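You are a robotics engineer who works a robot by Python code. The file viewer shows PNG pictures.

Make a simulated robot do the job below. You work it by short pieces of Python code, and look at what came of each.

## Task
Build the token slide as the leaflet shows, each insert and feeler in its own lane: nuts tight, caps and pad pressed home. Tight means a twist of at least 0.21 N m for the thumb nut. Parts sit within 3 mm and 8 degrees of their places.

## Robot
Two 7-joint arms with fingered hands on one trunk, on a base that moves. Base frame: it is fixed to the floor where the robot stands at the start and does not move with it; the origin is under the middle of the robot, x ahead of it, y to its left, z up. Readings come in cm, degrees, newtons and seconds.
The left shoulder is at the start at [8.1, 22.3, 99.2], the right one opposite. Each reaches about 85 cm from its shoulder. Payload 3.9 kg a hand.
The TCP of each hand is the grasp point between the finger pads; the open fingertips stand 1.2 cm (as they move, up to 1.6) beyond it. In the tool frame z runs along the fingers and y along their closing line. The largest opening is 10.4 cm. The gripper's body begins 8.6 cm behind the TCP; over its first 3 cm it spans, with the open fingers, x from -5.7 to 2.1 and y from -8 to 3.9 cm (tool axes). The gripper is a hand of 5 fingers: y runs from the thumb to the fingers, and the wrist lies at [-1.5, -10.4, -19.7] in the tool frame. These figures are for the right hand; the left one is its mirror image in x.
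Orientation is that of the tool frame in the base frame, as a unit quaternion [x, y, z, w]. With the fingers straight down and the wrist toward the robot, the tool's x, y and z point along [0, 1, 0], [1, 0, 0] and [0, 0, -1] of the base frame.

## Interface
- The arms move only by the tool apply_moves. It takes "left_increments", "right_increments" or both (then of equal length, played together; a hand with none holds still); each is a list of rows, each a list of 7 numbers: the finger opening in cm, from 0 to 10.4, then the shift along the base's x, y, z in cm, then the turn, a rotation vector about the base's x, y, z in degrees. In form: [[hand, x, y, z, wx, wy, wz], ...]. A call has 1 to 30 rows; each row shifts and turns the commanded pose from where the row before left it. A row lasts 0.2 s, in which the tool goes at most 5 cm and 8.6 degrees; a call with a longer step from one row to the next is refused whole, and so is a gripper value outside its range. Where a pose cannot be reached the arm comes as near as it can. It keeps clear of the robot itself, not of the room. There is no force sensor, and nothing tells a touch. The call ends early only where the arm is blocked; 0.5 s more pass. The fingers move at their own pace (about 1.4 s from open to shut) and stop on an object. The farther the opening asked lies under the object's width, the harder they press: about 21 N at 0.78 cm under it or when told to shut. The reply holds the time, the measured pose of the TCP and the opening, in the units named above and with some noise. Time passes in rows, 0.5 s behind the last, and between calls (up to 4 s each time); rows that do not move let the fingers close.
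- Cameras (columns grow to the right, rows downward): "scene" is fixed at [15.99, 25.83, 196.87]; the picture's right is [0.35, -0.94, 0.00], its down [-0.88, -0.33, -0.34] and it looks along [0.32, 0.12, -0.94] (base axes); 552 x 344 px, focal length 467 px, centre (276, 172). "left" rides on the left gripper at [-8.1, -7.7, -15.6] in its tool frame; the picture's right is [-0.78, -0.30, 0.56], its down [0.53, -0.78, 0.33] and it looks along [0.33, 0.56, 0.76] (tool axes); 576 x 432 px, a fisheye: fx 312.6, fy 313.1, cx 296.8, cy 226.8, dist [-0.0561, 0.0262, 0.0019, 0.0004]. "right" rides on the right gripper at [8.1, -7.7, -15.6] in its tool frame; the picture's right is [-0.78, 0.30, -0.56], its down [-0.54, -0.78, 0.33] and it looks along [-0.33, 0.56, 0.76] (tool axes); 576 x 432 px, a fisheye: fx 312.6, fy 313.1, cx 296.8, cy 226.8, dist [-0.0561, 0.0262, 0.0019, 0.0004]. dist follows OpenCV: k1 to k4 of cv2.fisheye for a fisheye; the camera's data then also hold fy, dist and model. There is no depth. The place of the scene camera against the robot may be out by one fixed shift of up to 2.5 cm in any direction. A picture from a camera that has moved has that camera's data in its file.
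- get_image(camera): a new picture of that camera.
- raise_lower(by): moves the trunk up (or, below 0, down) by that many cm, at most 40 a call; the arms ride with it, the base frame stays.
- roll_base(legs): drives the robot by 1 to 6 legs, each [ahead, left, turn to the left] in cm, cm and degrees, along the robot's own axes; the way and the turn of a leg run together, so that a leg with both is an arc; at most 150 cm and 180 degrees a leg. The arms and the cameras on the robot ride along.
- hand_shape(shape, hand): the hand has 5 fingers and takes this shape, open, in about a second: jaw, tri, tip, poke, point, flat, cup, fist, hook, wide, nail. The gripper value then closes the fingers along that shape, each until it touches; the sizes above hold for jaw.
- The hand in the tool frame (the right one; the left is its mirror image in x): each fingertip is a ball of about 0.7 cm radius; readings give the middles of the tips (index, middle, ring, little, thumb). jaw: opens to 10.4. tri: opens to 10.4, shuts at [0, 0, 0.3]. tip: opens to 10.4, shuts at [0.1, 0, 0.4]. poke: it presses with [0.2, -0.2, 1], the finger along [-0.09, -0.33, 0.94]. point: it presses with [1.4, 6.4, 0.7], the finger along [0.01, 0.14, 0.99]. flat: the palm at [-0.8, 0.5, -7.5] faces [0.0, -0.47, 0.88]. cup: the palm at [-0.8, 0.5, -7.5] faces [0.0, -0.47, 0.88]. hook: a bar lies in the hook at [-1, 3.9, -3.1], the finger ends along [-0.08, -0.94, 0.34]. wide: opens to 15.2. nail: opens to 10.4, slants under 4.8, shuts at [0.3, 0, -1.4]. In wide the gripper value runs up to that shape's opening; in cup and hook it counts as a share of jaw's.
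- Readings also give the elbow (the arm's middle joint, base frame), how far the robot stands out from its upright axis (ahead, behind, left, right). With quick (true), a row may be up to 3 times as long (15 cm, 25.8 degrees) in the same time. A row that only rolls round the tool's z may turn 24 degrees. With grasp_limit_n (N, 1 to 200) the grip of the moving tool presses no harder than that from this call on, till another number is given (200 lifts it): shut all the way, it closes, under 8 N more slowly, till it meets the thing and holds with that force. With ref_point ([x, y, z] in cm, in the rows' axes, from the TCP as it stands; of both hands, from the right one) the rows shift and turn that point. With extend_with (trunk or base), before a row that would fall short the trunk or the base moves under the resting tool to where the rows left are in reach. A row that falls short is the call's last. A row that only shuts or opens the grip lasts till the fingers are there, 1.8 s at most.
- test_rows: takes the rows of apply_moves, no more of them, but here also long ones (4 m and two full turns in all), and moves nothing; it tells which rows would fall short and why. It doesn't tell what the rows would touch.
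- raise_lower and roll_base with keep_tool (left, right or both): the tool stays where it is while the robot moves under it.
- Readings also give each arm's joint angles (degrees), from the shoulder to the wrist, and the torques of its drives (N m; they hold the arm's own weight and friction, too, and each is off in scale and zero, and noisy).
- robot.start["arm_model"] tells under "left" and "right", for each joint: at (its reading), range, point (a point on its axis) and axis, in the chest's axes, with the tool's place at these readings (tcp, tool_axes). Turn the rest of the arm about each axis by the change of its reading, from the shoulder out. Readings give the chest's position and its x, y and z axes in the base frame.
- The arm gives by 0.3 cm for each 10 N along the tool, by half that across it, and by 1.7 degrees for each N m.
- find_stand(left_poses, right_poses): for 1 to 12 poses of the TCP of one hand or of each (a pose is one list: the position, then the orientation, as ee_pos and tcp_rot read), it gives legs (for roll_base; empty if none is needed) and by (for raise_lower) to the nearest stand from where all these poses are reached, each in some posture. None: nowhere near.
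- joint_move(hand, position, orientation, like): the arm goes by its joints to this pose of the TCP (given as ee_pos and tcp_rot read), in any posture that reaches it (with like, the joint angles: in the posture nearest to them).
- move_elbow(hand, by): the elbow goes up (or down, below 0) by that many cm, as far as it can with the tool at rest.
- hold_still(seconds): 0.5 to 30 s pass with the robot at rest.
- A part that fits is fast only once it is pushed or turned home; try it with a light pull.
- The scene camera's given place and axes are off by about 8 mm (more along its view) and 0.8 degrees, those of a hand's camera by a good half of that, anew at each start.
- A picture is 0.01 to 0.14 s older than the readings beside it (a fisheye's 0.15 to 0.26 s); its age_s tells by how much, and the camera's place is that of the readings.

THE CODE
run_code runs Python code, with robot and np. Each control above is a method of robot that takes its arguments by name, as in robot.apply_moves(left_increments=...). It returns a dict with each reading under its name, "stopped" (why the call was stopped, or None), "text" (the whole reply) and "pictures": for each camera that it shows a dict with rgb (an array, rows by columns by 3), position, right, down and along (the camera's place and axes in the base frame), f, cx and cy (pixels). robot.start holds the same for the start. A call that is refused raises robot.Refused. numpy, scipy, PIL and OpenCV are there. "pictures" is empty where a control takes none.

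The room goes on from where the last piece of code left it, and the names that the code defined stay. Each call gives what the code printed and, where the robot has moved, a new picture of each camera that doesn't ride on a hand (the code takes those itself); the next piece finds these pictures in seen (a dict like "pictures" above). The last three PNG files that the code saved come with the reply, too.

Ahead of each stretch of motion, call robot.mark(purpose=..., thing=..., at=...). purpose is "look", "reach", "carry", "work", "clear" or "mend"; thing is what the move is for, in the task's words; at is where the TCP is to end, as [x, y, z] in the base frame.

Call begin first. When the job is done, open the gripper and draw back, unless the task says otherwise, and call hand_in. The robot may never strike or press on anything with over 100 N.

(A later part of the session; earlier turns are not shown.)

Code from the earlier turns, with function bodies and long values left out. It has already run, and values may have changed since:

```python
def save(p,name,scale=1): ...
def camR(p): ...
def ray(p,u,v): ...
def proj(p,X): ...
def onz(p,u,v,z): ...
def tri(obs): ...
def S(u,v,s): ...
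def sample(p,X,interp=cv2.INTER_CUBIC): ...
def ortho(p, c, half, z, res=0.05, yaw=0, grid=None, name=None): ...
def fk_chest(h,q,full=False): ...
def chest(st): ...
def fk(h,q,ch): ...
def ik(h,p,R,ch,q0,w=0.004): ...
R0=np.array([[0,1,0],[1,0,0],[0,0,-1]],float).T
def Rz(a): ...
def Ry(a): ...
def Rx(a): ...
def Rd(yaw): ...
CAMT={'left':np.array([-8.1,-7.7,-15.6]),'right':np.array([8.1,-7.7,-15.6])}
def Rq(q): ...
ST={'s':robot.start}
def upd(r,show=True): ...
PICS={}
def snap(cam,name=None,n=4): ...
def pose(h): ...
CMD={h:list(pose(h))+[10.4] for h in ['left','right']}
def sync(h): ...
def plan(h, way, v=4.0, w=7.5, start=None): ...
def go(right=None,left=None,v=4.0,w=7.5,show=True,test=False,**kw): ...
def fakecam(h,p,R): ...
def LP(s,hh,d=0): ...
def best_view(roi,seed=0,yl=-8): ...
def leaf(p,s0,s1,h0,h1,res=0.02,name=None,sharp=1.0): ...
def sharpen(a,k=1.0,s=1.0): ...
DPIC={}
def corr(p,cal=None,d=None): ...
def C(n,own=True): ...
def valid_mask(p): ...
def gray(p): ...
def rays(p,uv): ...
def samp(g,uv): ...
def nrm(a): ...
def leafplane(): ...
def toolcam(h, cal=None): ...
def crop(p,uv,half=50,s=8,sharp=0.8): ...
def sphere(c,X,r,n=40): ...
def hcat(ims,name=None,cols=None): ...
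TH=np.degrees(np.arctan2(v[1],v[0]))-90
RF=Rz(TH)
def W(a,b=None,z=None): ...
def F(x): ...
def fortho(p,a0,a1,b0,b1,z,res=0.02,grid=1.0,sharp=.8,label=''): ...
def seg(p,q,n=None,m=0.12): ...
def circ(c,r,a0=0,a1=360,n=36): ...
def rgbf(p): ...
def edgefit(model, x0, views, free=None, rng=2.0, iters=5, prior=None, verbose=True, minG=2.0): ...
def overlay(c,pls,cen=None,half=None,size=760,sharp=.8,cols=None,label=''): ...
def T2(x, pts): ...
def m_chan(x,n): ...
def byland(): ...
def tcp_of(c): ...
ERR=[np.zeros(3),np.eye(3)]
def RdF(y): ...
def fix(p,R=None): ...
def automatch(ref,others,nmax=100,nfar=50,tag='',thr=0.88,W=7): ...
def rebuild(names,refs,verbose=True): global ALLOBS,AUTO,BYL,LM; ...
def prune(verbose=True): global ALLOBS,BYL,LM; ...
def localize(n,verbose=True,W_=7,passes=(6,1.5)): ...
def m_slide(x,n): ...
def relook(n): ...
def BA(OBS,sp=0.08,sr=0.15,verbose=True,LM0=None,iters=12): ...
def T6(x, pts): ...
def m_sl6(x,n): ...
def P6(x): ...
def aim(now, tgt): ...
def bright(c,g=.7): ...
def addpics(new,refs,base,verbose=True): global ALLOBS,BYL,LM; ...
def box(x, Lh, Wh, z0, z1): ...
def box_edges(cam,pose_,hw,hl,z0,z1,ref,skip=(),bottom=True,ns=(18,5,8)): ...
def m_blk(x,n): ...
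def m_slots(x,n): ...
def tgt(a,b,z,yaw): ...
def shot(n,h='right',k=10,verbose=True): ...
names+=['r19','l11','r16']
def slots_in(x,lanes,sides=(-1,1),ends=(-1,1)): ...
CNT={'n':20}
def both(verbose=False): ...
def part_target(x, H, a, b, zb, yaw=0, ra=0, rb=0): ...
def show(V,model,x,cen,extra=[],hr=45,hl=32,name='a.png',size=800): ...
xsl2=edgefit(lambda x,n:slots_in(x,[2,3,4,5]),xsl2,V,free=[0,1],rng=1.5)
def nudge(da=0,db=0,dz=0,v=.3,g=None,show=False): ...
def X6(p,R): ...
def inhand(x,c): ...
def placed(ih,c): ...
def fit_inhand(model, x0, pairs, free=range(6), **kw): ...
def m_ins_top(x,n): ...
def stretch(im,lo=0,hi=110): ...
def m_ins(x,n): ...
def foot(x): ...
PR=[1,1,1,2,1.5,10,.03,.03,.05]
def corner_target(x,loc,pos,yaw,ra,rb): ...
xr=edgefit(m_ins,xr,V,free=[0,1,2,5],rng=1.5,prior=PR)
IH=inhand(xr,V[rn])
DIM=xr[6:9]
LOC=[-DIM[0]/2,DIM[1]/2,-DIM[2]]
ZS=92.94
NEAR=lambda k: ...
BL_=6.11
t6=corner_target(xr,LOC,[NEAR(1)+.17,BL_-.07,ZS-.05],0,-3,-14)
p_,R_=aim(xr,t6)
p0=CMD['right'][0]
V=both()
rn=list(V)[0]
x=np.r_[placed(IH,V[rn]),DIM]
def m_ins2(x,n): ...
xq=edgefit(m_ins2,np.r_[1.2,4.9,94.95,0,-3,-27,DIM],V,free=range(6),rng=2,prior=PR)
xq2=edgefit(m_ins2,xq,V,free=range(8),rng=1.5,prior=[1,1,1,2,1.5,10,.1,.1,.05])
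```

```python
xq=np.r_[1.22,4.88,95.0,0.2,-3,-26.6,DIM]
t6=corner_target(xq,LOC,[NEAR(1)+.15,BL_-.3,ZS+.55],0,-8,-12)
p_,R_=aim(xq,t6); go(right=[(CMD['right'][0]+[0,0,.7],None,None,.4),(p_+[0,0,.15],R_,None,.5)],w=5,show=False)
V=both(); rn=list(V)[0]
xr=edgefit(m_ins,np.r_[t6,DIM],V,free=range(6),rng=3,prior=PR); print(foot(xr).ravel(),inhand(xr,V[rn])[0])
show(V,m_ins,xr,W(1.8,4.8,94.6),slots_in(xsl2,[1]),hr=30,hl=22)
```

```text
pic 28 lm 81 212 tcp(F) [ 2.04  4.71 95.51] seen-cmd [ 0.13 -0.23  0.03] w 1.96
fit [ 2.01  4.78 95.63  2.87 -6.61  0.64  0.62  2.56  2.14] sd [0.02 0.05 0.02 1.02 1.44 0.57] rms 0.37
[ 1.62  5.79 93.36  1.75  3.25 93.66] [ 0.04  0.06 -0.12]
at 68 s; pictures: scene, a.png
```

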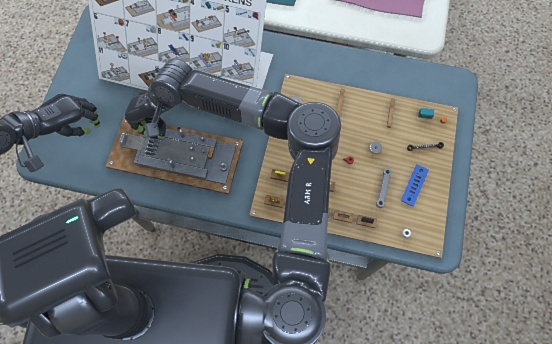

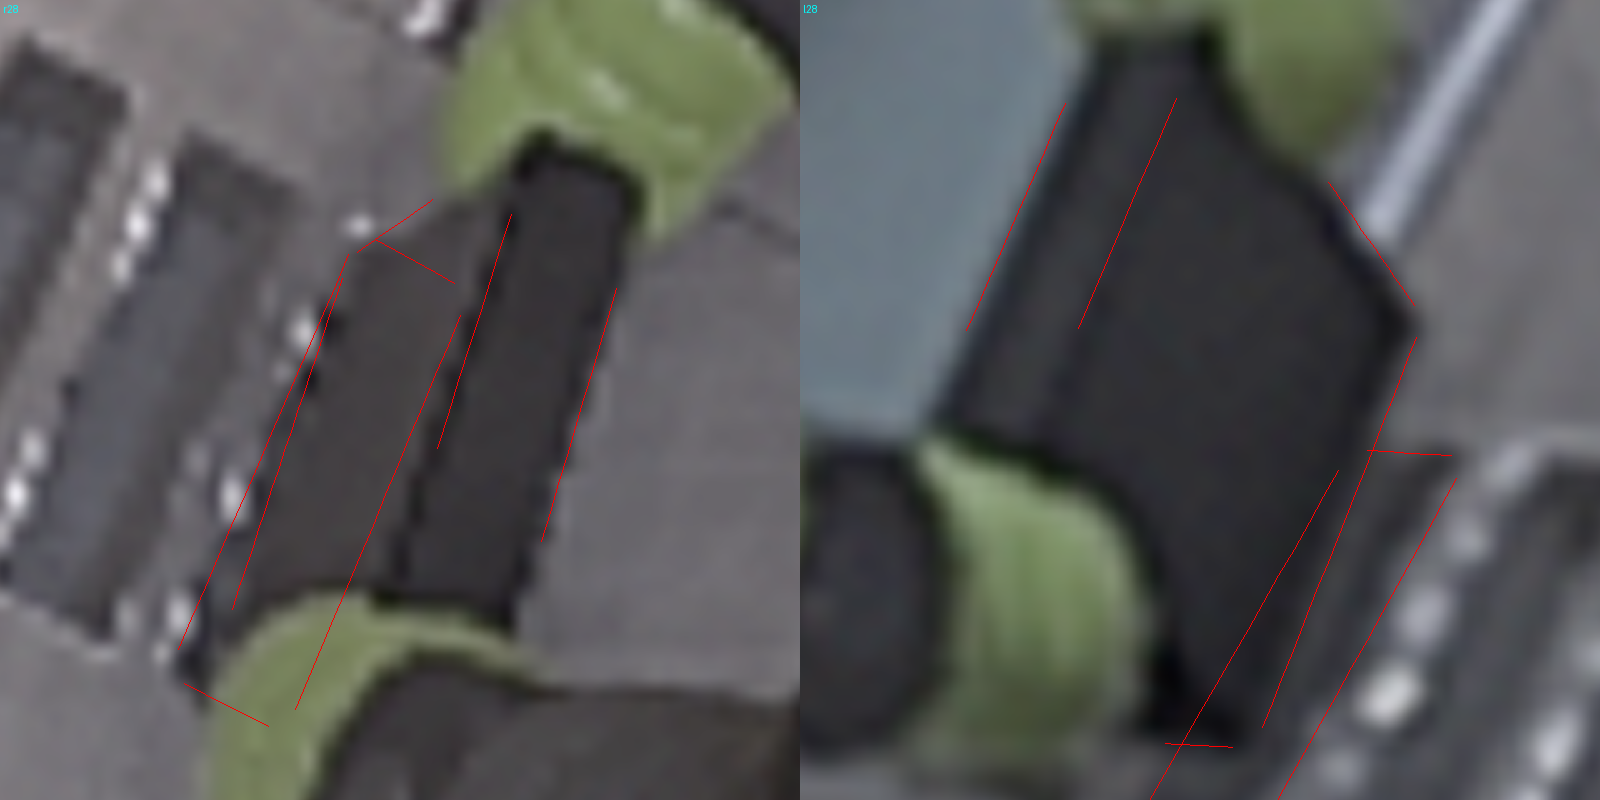

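```python
x=np.r_[placed(IH,V[rn]),DIM]; print(x,foot(x).ravel())
def m_ins3(x,n):
    E=m_ins(x,n)
    if n=='r28': E=E[1:]
    if n=='l28': w,l_,H=x[6]/2,x[7]/2,x[8]; E[0]=T6(x,seg((-w,-l_,-H),(-w,-.3,-H),10))
    return E
xr=fit_inhand(m_ins3,x,[('r25','l25'),('r28','l28')],free=range(9),rng=2,prior=[1,1,1,2,2,10,.04,.06,.1]); print(foot(xr).ravel(),inhand(xr,V[rn])[0])
hcat([stretch(overlay(C(n),m_ins(xr,n),cen=W(1.8,4.8,94.6),half=h_,size=850,sharp=1.5),10,120) for n,h_ in (('r28',30),('l28',22))],'a.png'); None
```

```text
[ 1.99  4.86 95.61  0.05 -8.06  0.58  0.62  2.56  2.14] [ 1.66  5.83 93.32  1.66  3.29 93.67]
fit [ 1.98  4.9  95.61  0.03 -9.65 -0.66  0.68  2.53  2.12] sd [0.01 0.05 0.03 0.84 1.35 0.5  0.01 0.03 0.04] rms 0.28
[ 1.66  5.79 93.3   1.66  3.3  93.72] [ 0.07  0.18 -0.1 ]
at 68 s; pictures: a.png
```

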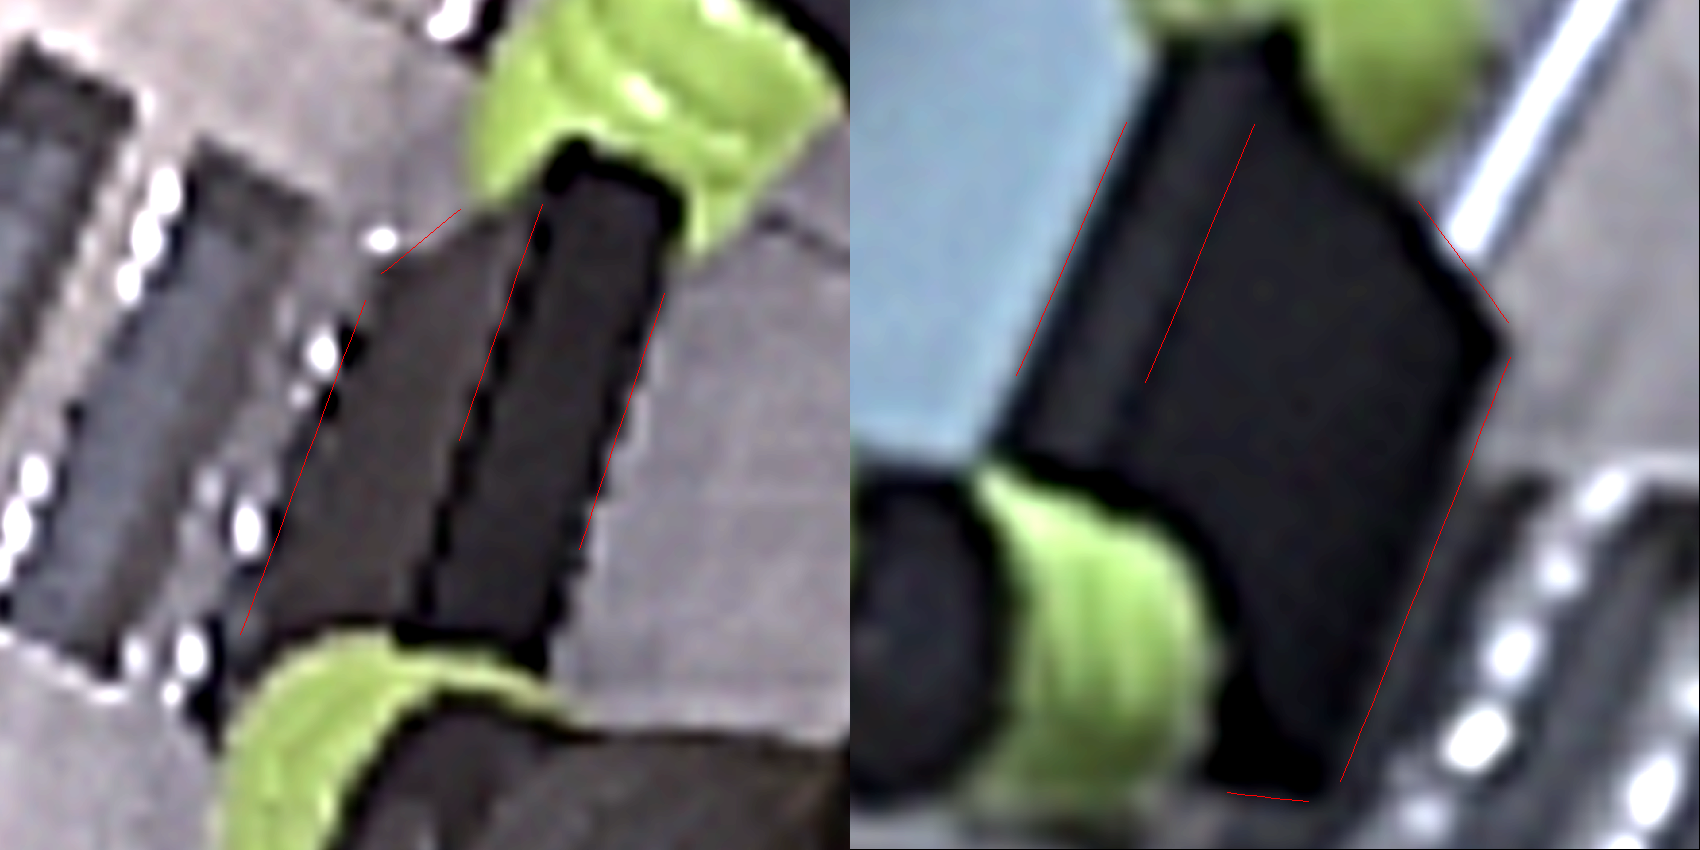

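```python
DIM=np.array([.64,2.55,2.13]); xr=np.r_[1.985,4.88,95.61,0.0,-9,0,DIM]; IH=inhand(xr,V[rn]); LOC=[-DIM[0]/2,DIM[1]/2,-DIM[2]]
t6=corner_target(xr,LOC,[NEAR(1)+.13,BL_-.3,ZS-.05-.08],0,-9,-10)
p_,R_=aim(xr,t6); go(right=[(p_+[0,0,.3],R_,None,.4),(p_,R_,None,.15)],w=4,show=False)
V=both(); rn=list(V)[0]; x=np.r_[placed(IH,V[rn]),DIM]; print(x,foot(x).ravel())
hcat([stretch(crop(PICS[n],(280,285),30,9.5,1.2)[0],10,130) for n in ['r28',rn]],'b.png',3); None
```

```text
pic 29 lm 106 220 tcp(F) [ 1.78  4.75 95.15] seen-cmd [ 0.03 -0.19  0.13] w 1.96
[ 1.71  4.92 95.24 -0.14 -8.7  -9.91  0.64  2.55  2.13] [ 1.76  5.85 92.92  1.75  3.33 93.3 ]
at 70 s; pictures: scene, b.png
```

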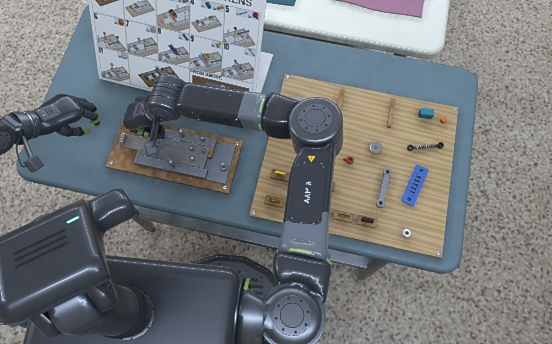

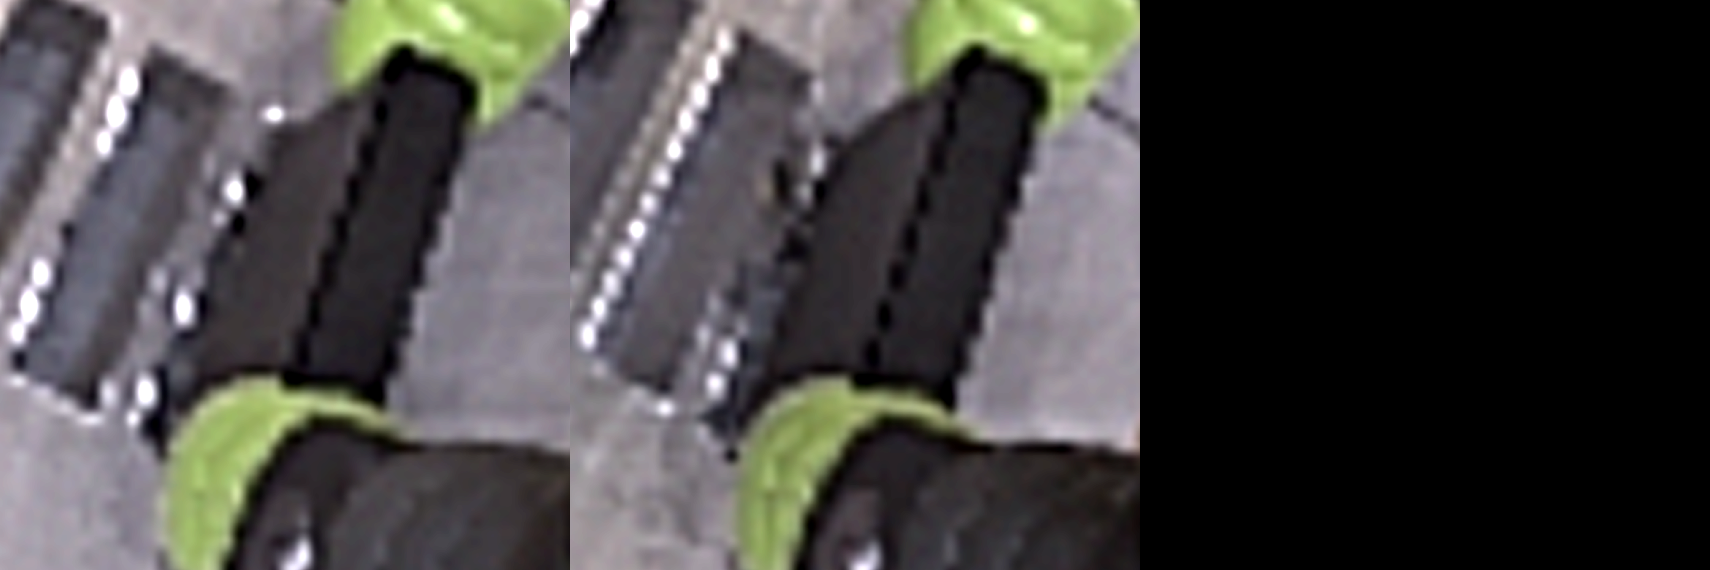

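```python
def inh_change(n0,n1):
    # shift (px) of the held part's upper edges between two pictures of the right camera
    g0,g1=gray(PICS[n0]),gray(PICS[n1]); q=np.stack(np.meshgrid(np.arange(281,295),np.arange(270,290)),-1).astype(float); T=nrm(samp(g0,q)); s=np.linspace(-3,3,61)
    return s[np.argmax([(nrm(samp(g1,q+[d,0]))*T).sum() for d in s])]
nudge(0,0,-.2,.1)
V=both(); rn=list(V)[0]; x=np.r_[placed(IH,V[rn]),DIM]; print(x,foot(x).ravel(),inh_change('r28',rn),inh_change('r28','r29'),inh_change('r25','r26'),inh_change('r25','r27'))
hcat([stretch(crop(PICS[n],(280,285),30,9.5,1.2)[0],10,130) for n in ['r29',rn]],'b.png',2); None
```

```text
pic 30 lm 114 218 tcp(F) [ 1.86  4.8  95.05] seen-cmd [ 0.11 -0.15  0.23] w 2.04
[ 1.79  4.96 95.14 -0.14 -8.71 -9.94  0.64  2.55  2.13] [ 1.85  5.9  92.81  1.84  3.38 93.2 ] -0.7999999999999998 0.0 0.0 -0.2999999999999998
at 71 s; pictures: scene, b.png
```

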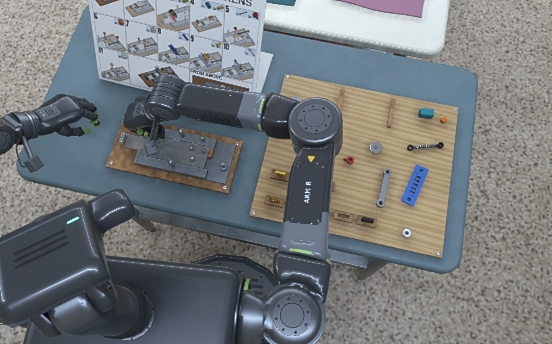

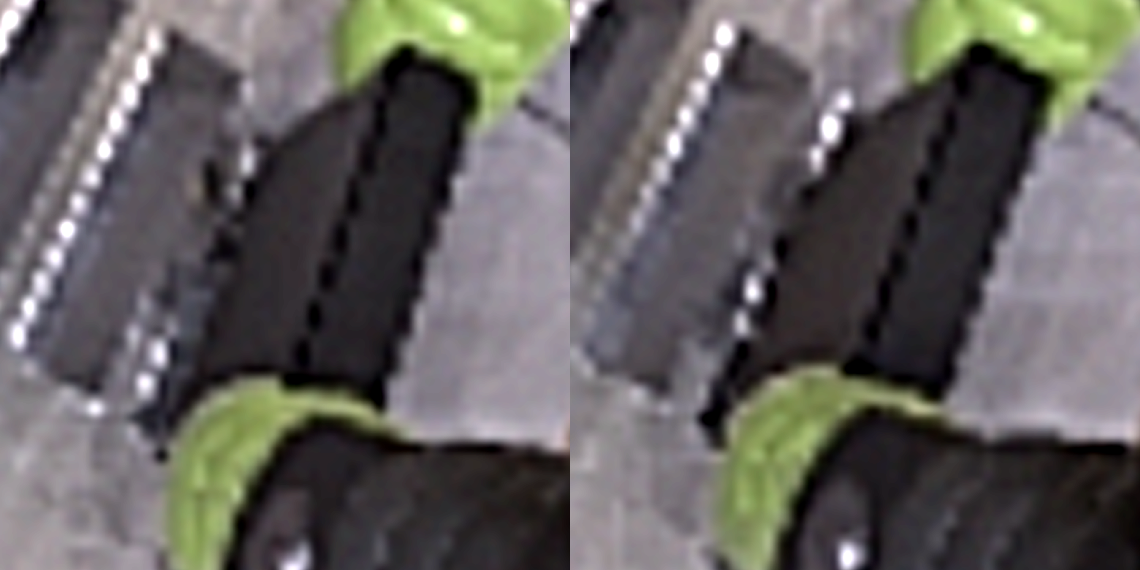

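```python
chh=chest(ST['s'])
def leftpose(Cf,head,pitch,roll=0):
    R=Rz(TH+head)@Ry(-pitch)@R0@Rz(roll); return W(*Cf)-R@CAMT['left'],R
for Cf,hd,pt,rl in [((-17,14,98.5),-17,58,0),((-17.5,12,98.5),-10,55,0),((-18,11,99),-10,52,0),((-18,11,98.5),-12,52,-15)]:
    pL,RL=leftpose(Cf,hd,pt,rl); c=fakecam('left',pL,RL)
    q,e=ik('left',pL,RL,chh,ST['s']['left_joint angles']); pts=fk('left',q,chh)[2]
    print(F(pL),[proj(c,W(*x)).round() for x in [(2,4.8,93),(-2,4.8,93),(0,12,94),(4,-1.5,97),(-4,-1.5,97),(0,-7,93)]])
    print('   ',np.round(q),round(e,2),'elbow',F(pts[3]).round(),'wrist',F(pts[5]).round())
pL,RL=leftpose((-18,11,99),-10,52,0); go(left=[(pL,RL,None)],test=True)
```

```text
[ 1.92 16.69 96.76] [array([477., 230.]), array([509., 228.]), array([393., 285.]), array([491., 144.]), array([553., 109.]), array([579., 145.])]
    [-15.  67. -20. 119.  80.  25. -27.] 0.0 elbow [-45.  37. 109.] wrist [-19.  25.  98.]
[ 0.84 16.99 95.86] [array([476., 213.]), array([504., 215.]), array([386., 269.]), array([494., 123.]), array([554.,  92.]), array([587., 126.])]
    [-25.  36.   4. 124.  53.  -3. -18.] 0.0 elbow [-51.  26.  97.] wrist [-21.  22.  99.]
[ 0.18 16.02 95.46] [array([457., 213.]), array([483., 218.]), array([367., 269.]), array([478., 122.]), array([536.,  96.]), array([571., 127.])]
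    [-25.  30.   7. 126.  56. -12. -25.] 0.0 elbow [-51.  23.  96.] wrist [-21.  21.  99.]
[-0.72 17.36 93.1 ] [array([475., 204.]), array([499., 214.]), array([375., 237.]), array([515., 121.]), array([577., 108.]), array([608., 150.])]
    [-27.  24.   9. 125.  46. -10.  -8.] 0.0 elbow [-53.  20.  95.] wrist [-22.  21.  97.]
6 rows: every row is in reach
left fingertips at the last pose, as now bent (base frame): [[45.7, 80.2, 96.3], [45.8, 81.9, 96.3], [45.6, 83.5, 96.6], [44.8, 85.1, 97.5], [44.1, 80.9, 94.4]]
at 71 s; pictures: scene
```

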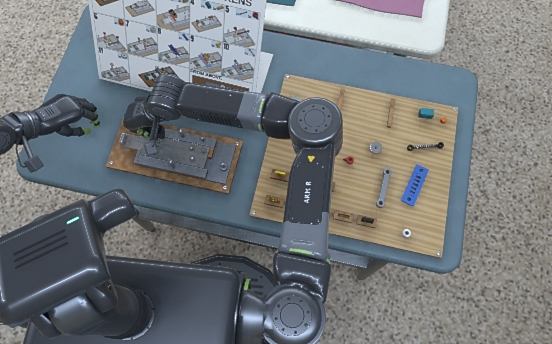

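```python
robot.mark(purpose='look',thing='black insert in its lane',at=list(W(0.84,17.3,96)))
pL,RL=leftpose((-17.5,12.3,98.6),-10,55,0); go(left=[(pL,RL,None)],w=6)
V=both(); rn,ln2=list(V); print(DPIC[ln2]); x=np.r_[placed(IH,V[rn]),DIM]; print(x,foot(x).ravel())
l=V[ln2]; save(dict(rgb=sharpen(l['rgb'],1)),'left.png',2)
hcat([stretch(overlay(l,pl,cen=W(2,4.8,94),half=36,size=850,sharp=1.5),10,150) for pl in ([W(circ((0,0,0),1))],m_ins(x,'l')+slots_in(xsl2,[1]))],'a.png'); None
```

```text
left t 74.0 pos [45.07 82.07 96.02] err [-0.03 -0.03  0.06] roterr [-0.26 -0.15  0.02] w 0.84 q [-25.  35.   6. 125.  56.  -4. -22.] elb [-7. 84. 97.]
pic 31 lm 112 117 tcp(F) [ 1.8   4.8  95.05] seen-cmd [ 0.05 -0.15  0.22] w 2.0
[ 0.11 -0.04 -0.05 -0.02  0.   -0.07]
[ 1.73  4.97 95.13 -0.16 -8.73 -9.95  0.64  2.55  2.13] [ 1.79  5.9  92.81  1.78  3.38 93.2 ]
at 75 s; pictures: scene, left.png, a.png
```

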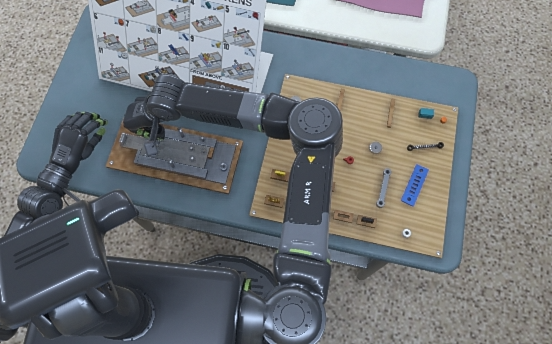

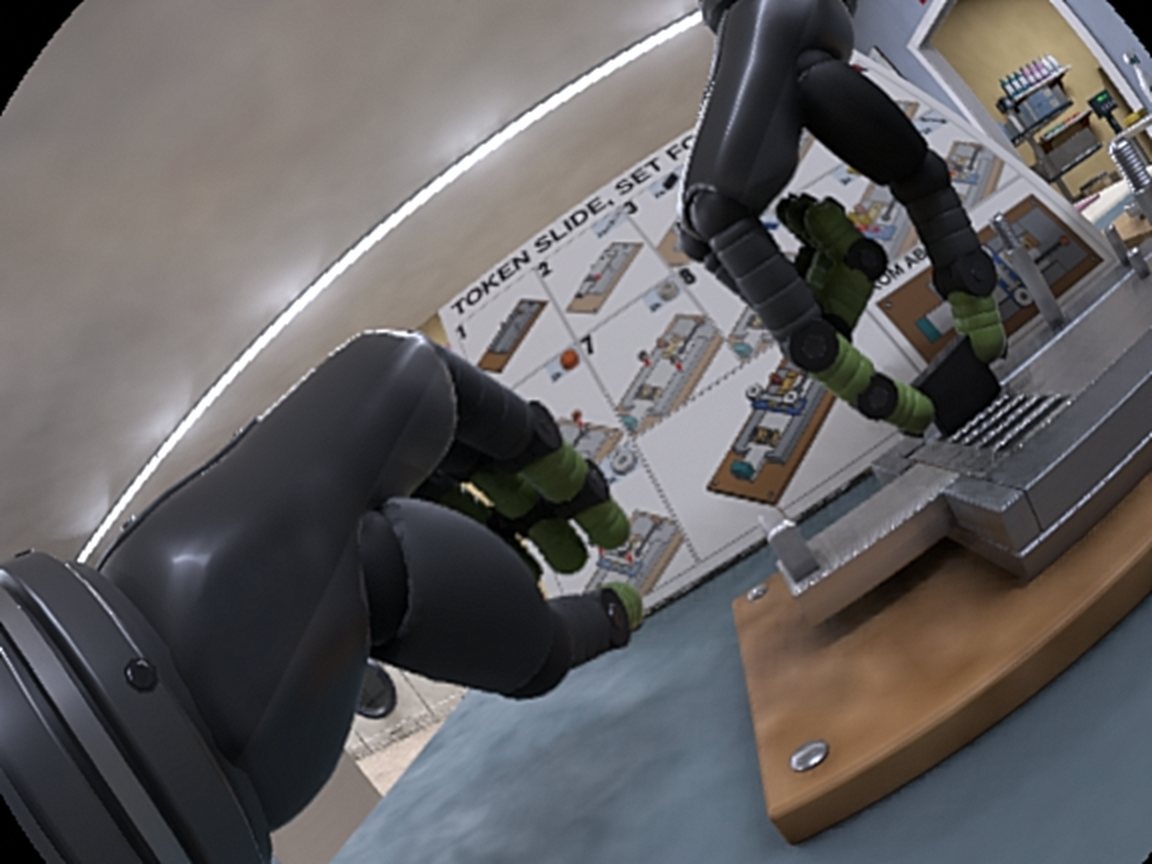

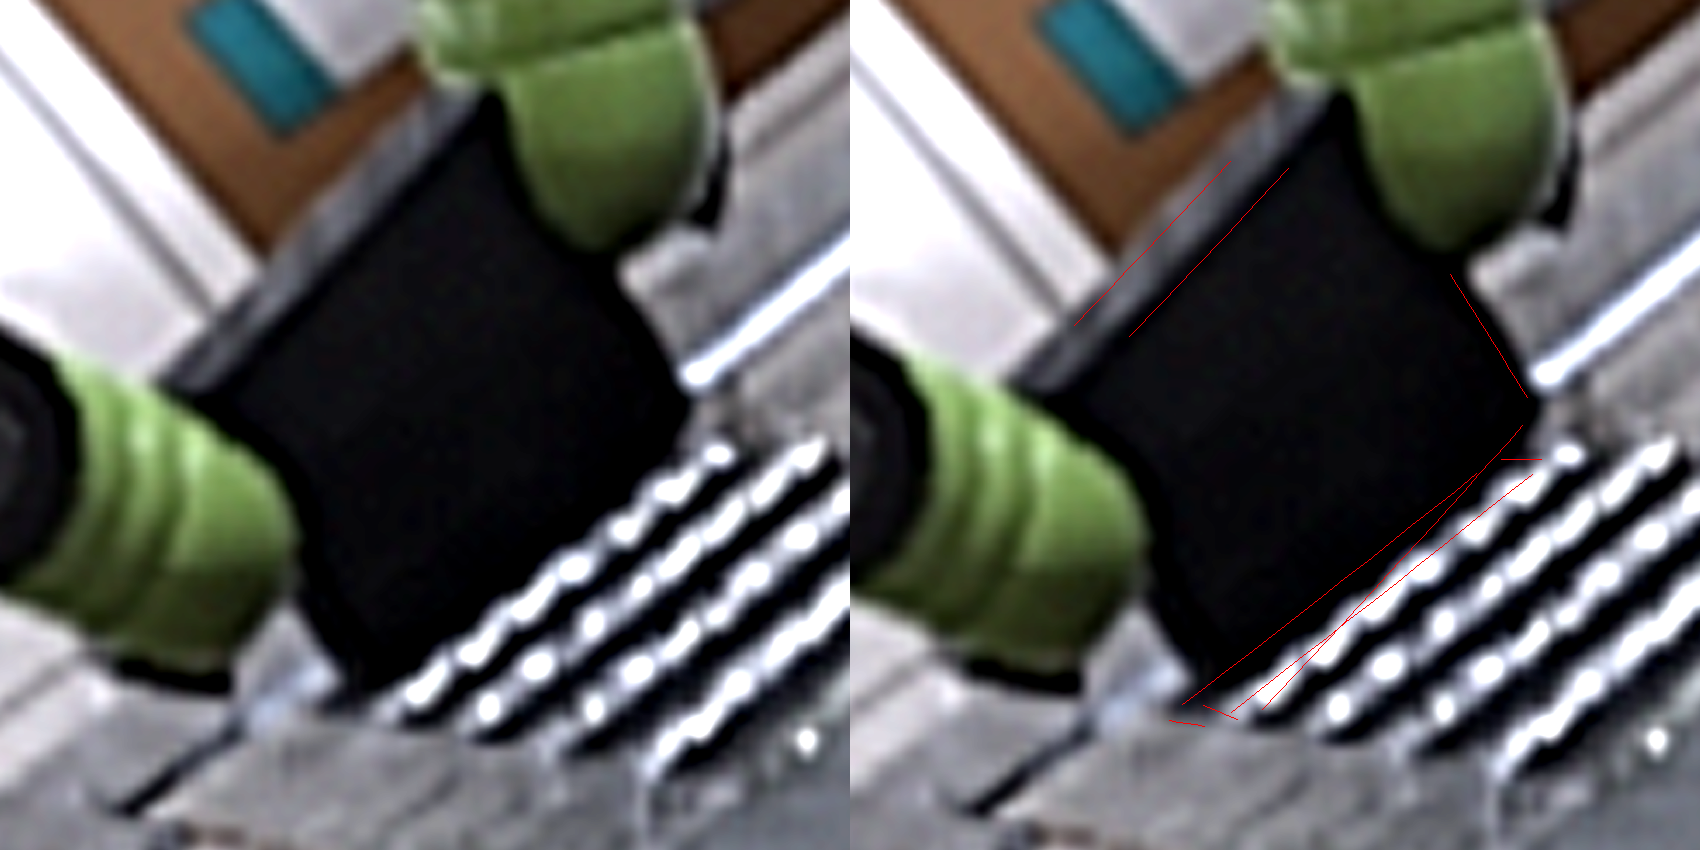

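```python
addpics([ln2],[ln2],names+[rn],False); names+=[ln2]
def m_ins4(x,n):
    w,l_,H=x[6]/2,x[7]/2,x[8]
    if n[0]=='r': E=[seg((-w,-.6,0),(-w,.9,0),12),seg((w,-.8,0),(w,.9,0),14),seg((-w,l_,-1.1),(-w,l_,-1.9),8,.1)]
    else: E=[seg((w,-.9,0),(w,1.1,0),14),seg((-w,-1.1,0),(-w,1.1,0),14),seg((-w,-l_,-1.2),(-w,-l_,-H),12,.1),seg((w,l_,-1.4),(w,l_,-H),8,.12),seg((-w,-l_,-H),(-w,-l_+.45,-H),4,.08)]
    return [T6(x,e) for e in E]
V={n:C(n) for n in V}
xq=edgefit(m_ins4,x,V,free=range(9),rng=1.8,prior=[1,1,1,2,3,10,.05,.05,.08]); print(foot(xq).ravel())
def m_sl_low(x,n):
    E=[seg((-2.8,7.2,0),(2.8,7.2,0),20),seg((-2.86,7,0),(-2.86,0,0),30),seg((-5.09,7,0),(-5.09,0,0),30),seg((-5.09,8.07,0),(-1.85,8.07,0),12)]
    return [T2(x,e) for e in E]
edgefit(m_sl_low,[0,0,92.97,0],{ln2:V[ln2]},free=[1,2],rng=1.5)
hcat([stretch(overlay(V[n],m_ins4(xq,n)+slots_in(xsl2,[1,3,5])+m_sl_low([0,0,92.97,0],n),cen=W(1,4.8,94),half=45,size=850,sharp=1.5),10,170) for n in V],'a.png'); None
```

```text
fit [  1.61   4.97  95.24  -1.09  -9.56 -10.62   0.67   2.55   2.31] sd [0.01 0.04 0.01 1.3  0.84 0.77 0.02 0.02 0.04] rms 0.21
[ 1.72  5.84 92.74  1.67  3.32 93.16]
fit [ 0.    0.01 92.99  0.  ] sd [0.01 0.01] rms 0.40
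at 75 s; pictures: a.png
```

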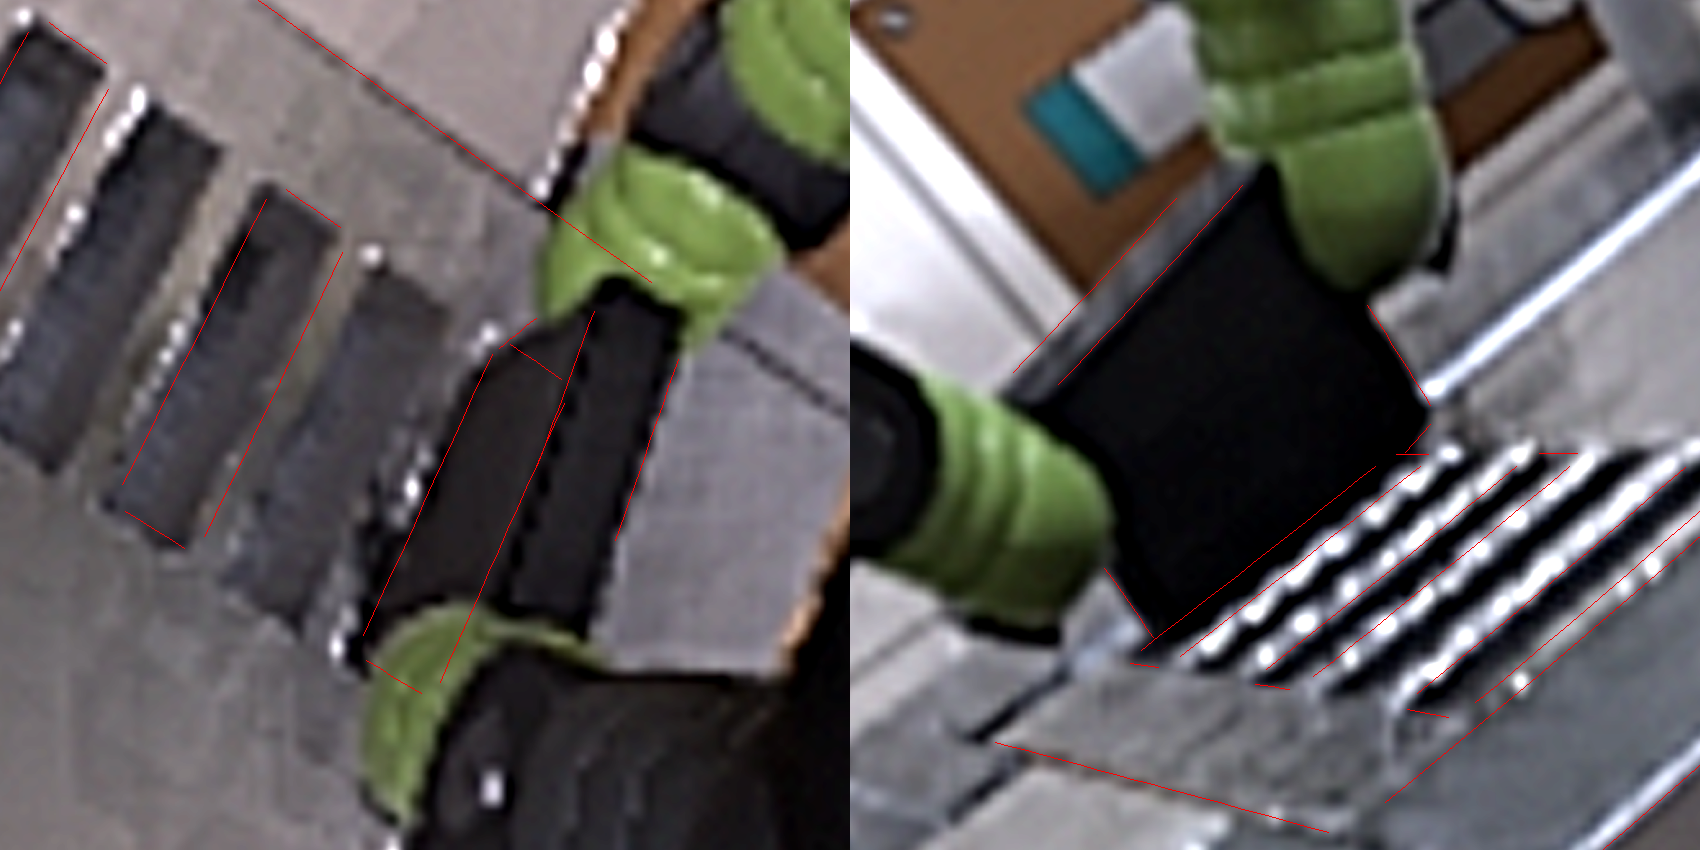

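```python
DIM=np.array([.66,2.55,2.31]); ZS=92.96; IH=inhand(xq,V[rn]); LOC=[0,DIM[1]/2,-DIM[2]]
print(F(T6(xq,LOC)))
t6=corner_target(xq,LOC,[2.085,5.9,92.78],-0.3,-9,0); t7=corner_target(xq,LOC,[2.085,6.06,92.74],-0.3,-7,0)
pa,Ra=aim(xq,t6); pb,Rb=aim(xq,t7); go(right=[(pa+[0,0,.08],Ra,None,.2),(pb+[0,0,.08],Rb,None,.1)],w=3,show=False)
V=both(); rn,ln2=list(V); x=np.r_[placed(IH,V[rn]),DIM]; print(x,F(T6(x,LOC)))
xq=edgefit(m_ins4,x,V,free=range(6),rng=1.8,prior=[1,1,1,2,3,10,.05,.05,.08]); print(F(T6(xq,LOC)),foot(xq).ravel())
hcat([stretch(overlay(V[n],m_ins4(xq,n)+slots_in(xsl2,[1]),cen=W(1.7,4.8,94),half=36,size=800,sharp=1.5),10,170) for n in V],'a.png'); None
```

```text
[ 2.05  5.84 92.79]
pic 32 lm 91 173 tcp(F) [ 2.2   4.86 94.91] seen-cmd [ 0.02 -0.2   0.1 ] w 2.0
[ 2.14  5.11 95.09 -0.04 -6.91 -0.34  0.66  2.55  2.31] [ 2.15  6.09 92.64]
fit [ 2.19  4.94 95.01  0.18 -4.33  4.66  0.66  2.55  2.31] sd [0.01 0.03 0.01 1.2  0.79 0.74] rms 0.37
[ 1.99  6.04 92.62] [ 1.66  6.04 92.65  1.67  3.49 92.84]
at 77 s; pictures: scene, a.png
```

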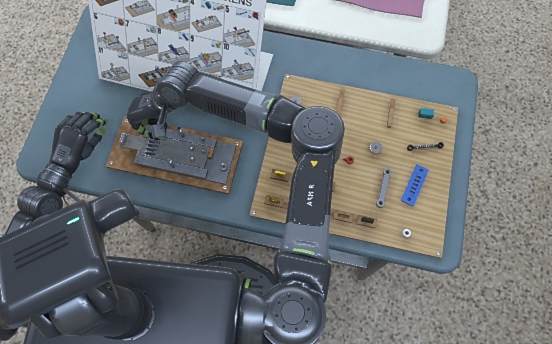

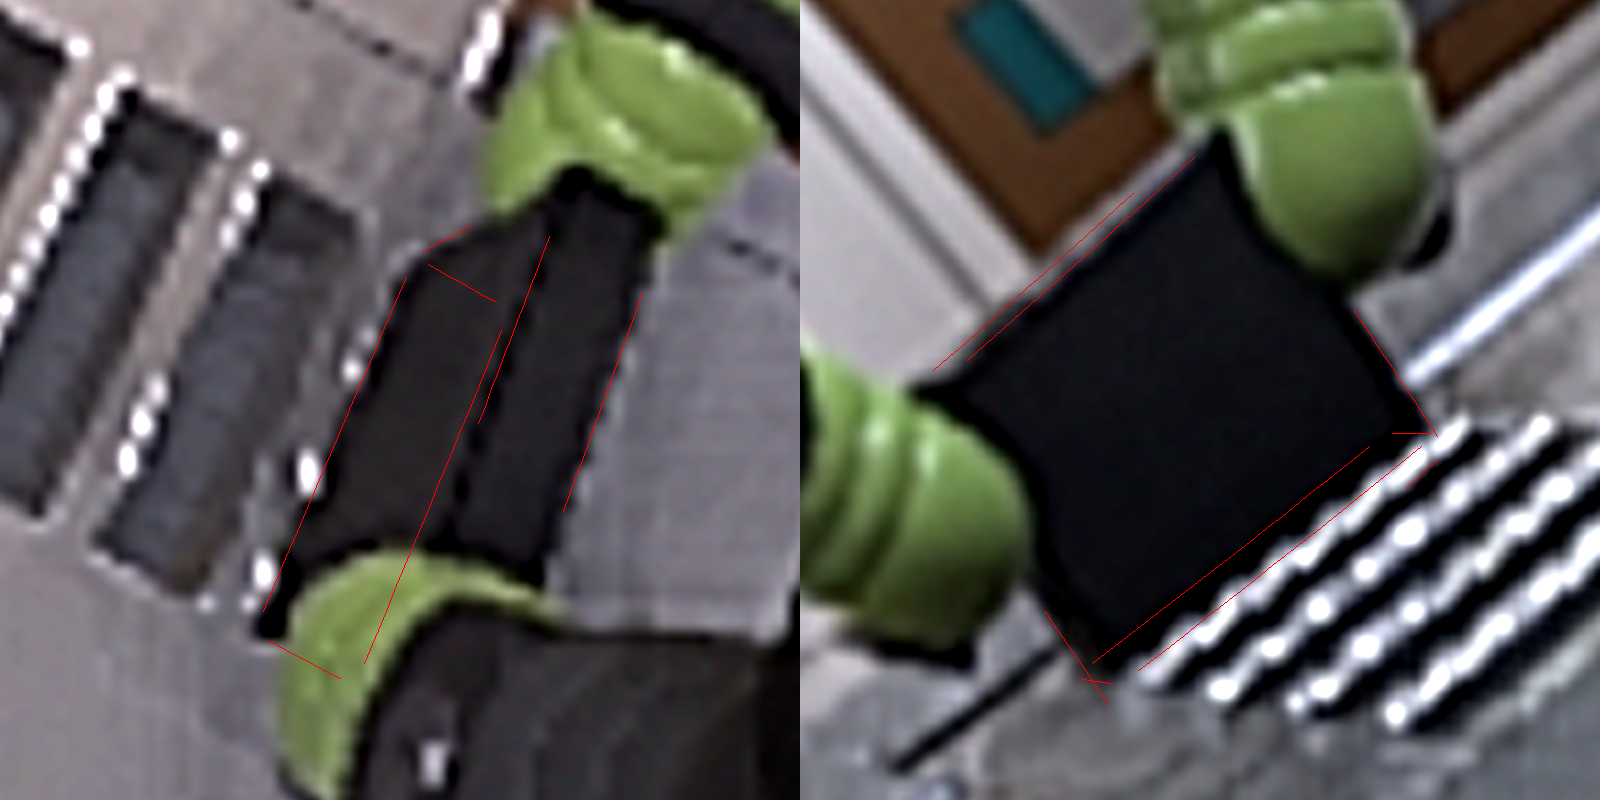

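```python
t6=np.r_[2.085,4.8,94.6,0,-0.5,1.5]
pa,Ra=aim(xq,t6); go(right=[(pa,Ra,None,.12)],w=2,show=False)
V=both(); rn,ln2=list(V); lag=(RF.T@ERR[0])[2]
if lag<.22:
    robot.mark(purpose='clear',thing='black insert',at=list(pa+[0,0,6]))
    go(right=[(None,None,2.9),(None,None,3.4),(None,None,3.6),(pa+[0,0,1.5],None,3.6),(pa+[0,0,5.5],None,3.6,4)],show=False)
    V=both()
hcat([stretch(overlay(V[n],slots_in(xsl2,[1]),cen=W(1.7,4.8,94),half=36,size=700,sharp=1.5),10,170) for n in V],'a.png'); None
```

```text
pic 33 lm 100 175 tcp(F) [ 2.13  4.66 94.45] seen-cmd [ 0.05 -0.27  0.06] w 1.99
pic 34 lm 117 205 tcp(F) [  2.16   4.69 100.01] seen-cmd [ 0.08 -0.23  0.12] w 3.29
at 82 s; pictures: scene, a.png
```

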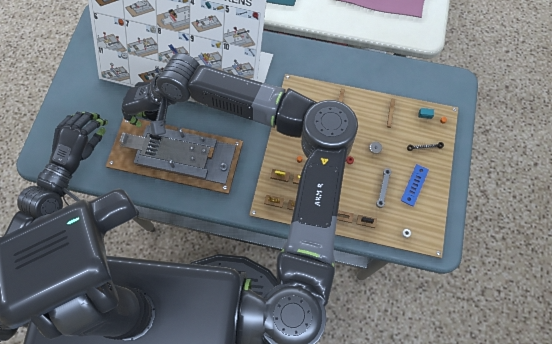

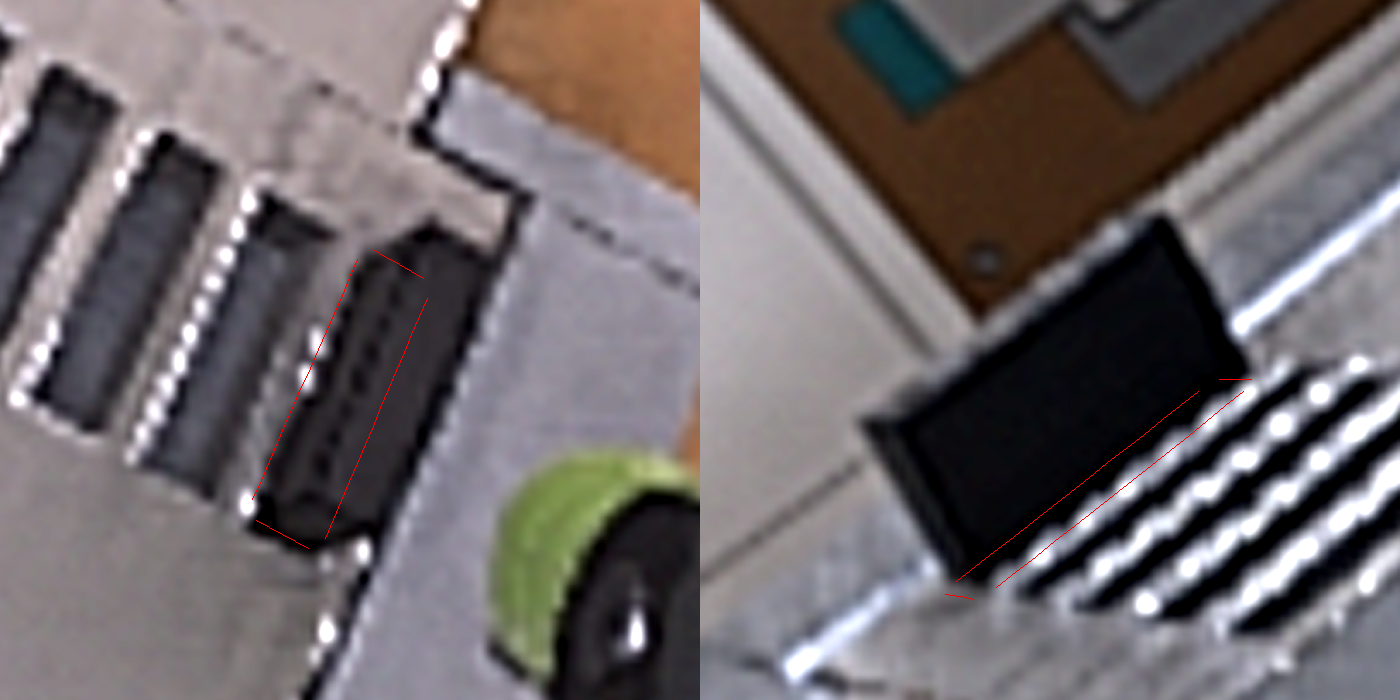

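```python
def m_seated(x,n):
    w,l_=x[6]/2,x[7]/2
    if n[0]=='r': E=[seg((-w,-1,0),(-w,1,0),12),seg((-w,l_,0),(w,l_,0),6,.1),seg((-w,l_,0),(-w,l_,-1),8,.1)]
    else: E=[seg((-w,-1.1,0),(-w,1.1,0),14),seg((-w,-l_,0),(-w,-l_,-1),12,.1),seg((w,l_,0),(w,l_,-1),8,.12)]
    return [T6(x,e) for e in E]
edgefit(m_seated,np.r_[2.085,4.8,94.2,0,0,0,DIM],V,free=[0,1,2,7],rng=2)
robot.mark(purpose='reach',thing='brass insert',at=list(W(-6.5,-26.7,93.3)))
ERR[0]=np.array([.13,-.1,.1]); ERR[1]=np.eye(3)
p_,R_=tgt(-6.54,-26.7,97,90)
go(right=[(W(-1,-8,100.8),RdF(90),3.6,4.5),(p_+[0,0,1.5],R_,None,4.5),(p_,R_,None,1.5)],show=False)
c=shot('r35')
hcat([fortho(bright(C(n)),-8,-5,-29,-24.5,93.1,0.008,grid=.5,label=n) for n in ['r4','r35','r15']],'a.png')
crop(bright(c),proj(c,W(-6.5,-26.7,92.6)),40,9)[0].save('b.png')
```

```text
fit [ 2.12  4.74 94.24  0.    0.    0.    0.66  2.61  2.31] sd [0.02 0.01 0.01 0.02] rms 0.25
r35 landmarks 247 near 57 med 0.13 d [-0.04 -0.03 -0.08 -0.01 -0.02 -0.18] sd [0.01 0.01 0.01]
 tcp(F) [ -6.63 -26.72  96.95] yaw(F) 89.96 z axis(F) [-0.2   0.22] seen-cmd [ 0.04 -0.13  0.05] [ 0.19  0.23 -0.04] seen-read [ 0.04 -0.14 -0.06]
at 86 s; pictures: scene, a.png, b.png
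```

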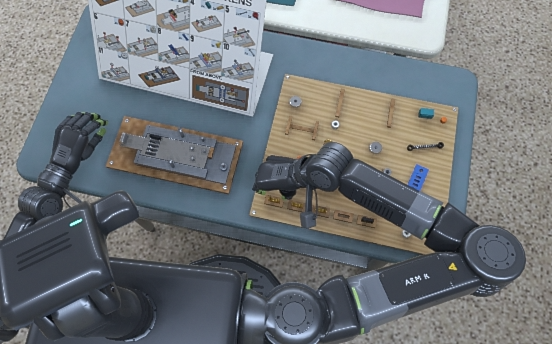

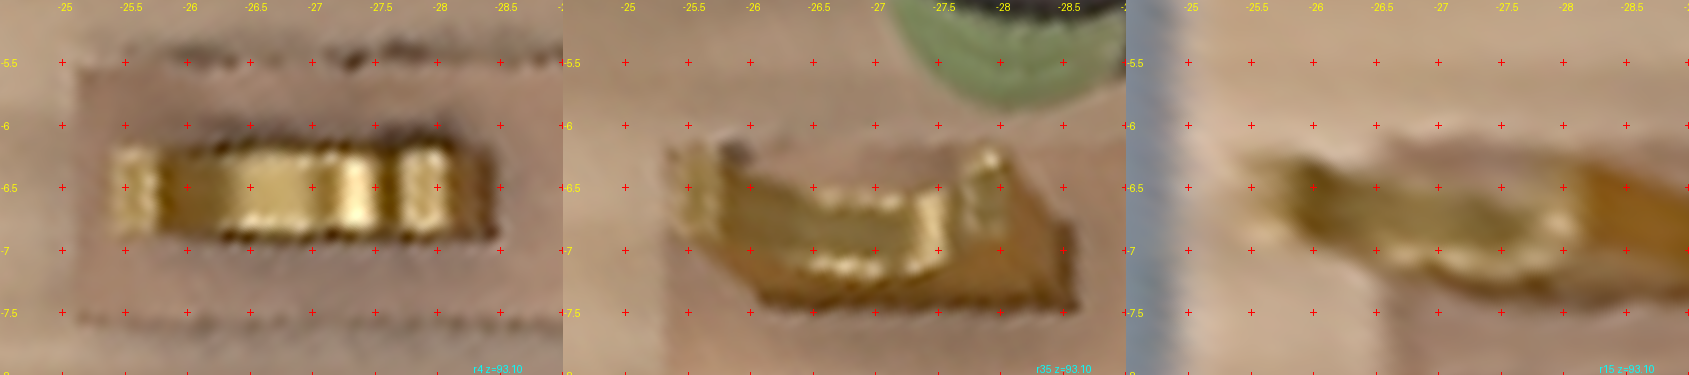

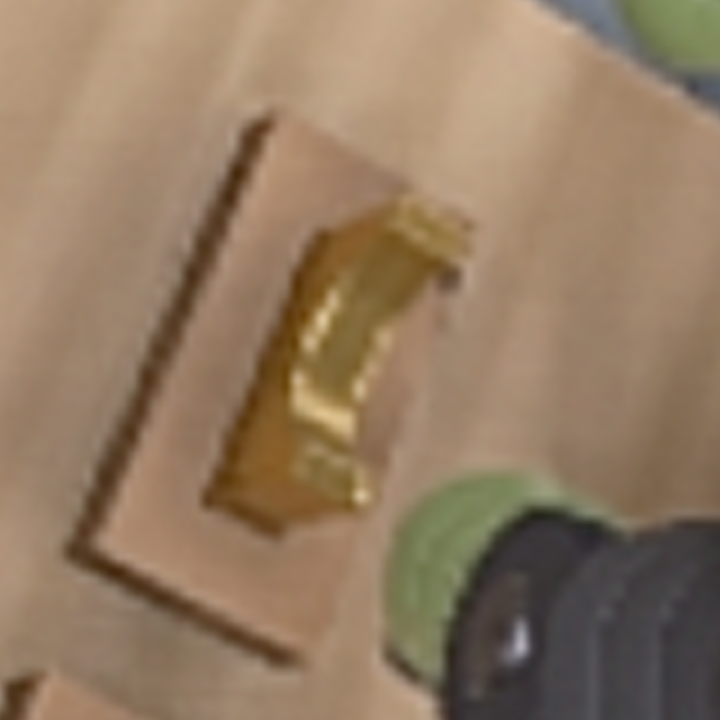

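```python
def pick(a,b,z,yaw,op,close,force,thing,to,tol=.09,lift=1.6):
    p_,R_=tgt(a,b,z,yaw)
    go(right=[(p_+[0,0,1.2],R_,op,3.2),(p_,R_,op,1.2)],show=False)
    k=CNT['n']; CNT['n']+=1; c=shot('r%d'%k,verbose=False); t,R=tcp_of(c); e=F(t)-[a,b,z]; print('at grasp r%d'%k,F(t),'off',e)
    if np.abs(e[:2]).max()>tol or abs(e[2])>.15: nudge(*(-e))
    go(right=[(None,None,close)],grasp_limit_n=force,show=False); print('closed',ST['s']['right_grip_width'],ST['s']['right_fingertips'][0],ST['s']['right_fingertips'][4])
    robot.mark(purpose='carry',thing=thing,at=list(map(float,to)))
    return [(CMD['right'][0]+[0,0,lift],None,None,.8)]
def RtF(yaw,ra=0,rb=0): return RF@Rx(ra)@Ry(rb)@RF.T@RdF(yaw)
LA=lambda k:-0.012+(3-k)*1.05
way=pick(-6.53,-26.73,93.1,90,3.6,1.2,10,'brass insert',W(LA(2),4.8,94.5))
ERR[0]=RF@[.08,-.2,.1]
hov=W(LA(2)-.25,4.75,96.2)-ERR[0]; Rh=RtF(90,-6,-7)
way+=[(W(-5.5,-24,99),RdF(90),None,4.5),(W(0,-6,101),Rh,None,4.5),(hov+[0,0,3],Rh,None,4.5),(hov+[0,0,.8],Rh,None,2.5),(hov,Rh,None,1)]
go(right=way,show=False)
V=both(); rn,ln2=list(V)
hcat([overlay(bright(V[n]),slots_in(xsl2,[2]),cen=W(1,4.8,95),half=42,size=850,sharp=1.2) for n in V],'a.png'); None
```

```text
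at grasp r35 [ -6.52 -26.74  93.11] off [ 0.01 -0.01  0.01]
closed 2.0 [0.03, 1.68, 0.4] [0.0, -1.91, 0.26]
pic 36 lm 115 173 tcp(F) [ 0.69  4.69 96.17] seen-cmd [-0.02 -0.26  0.07] w 2.0
at 93 s; pictures: scene, a.png
```

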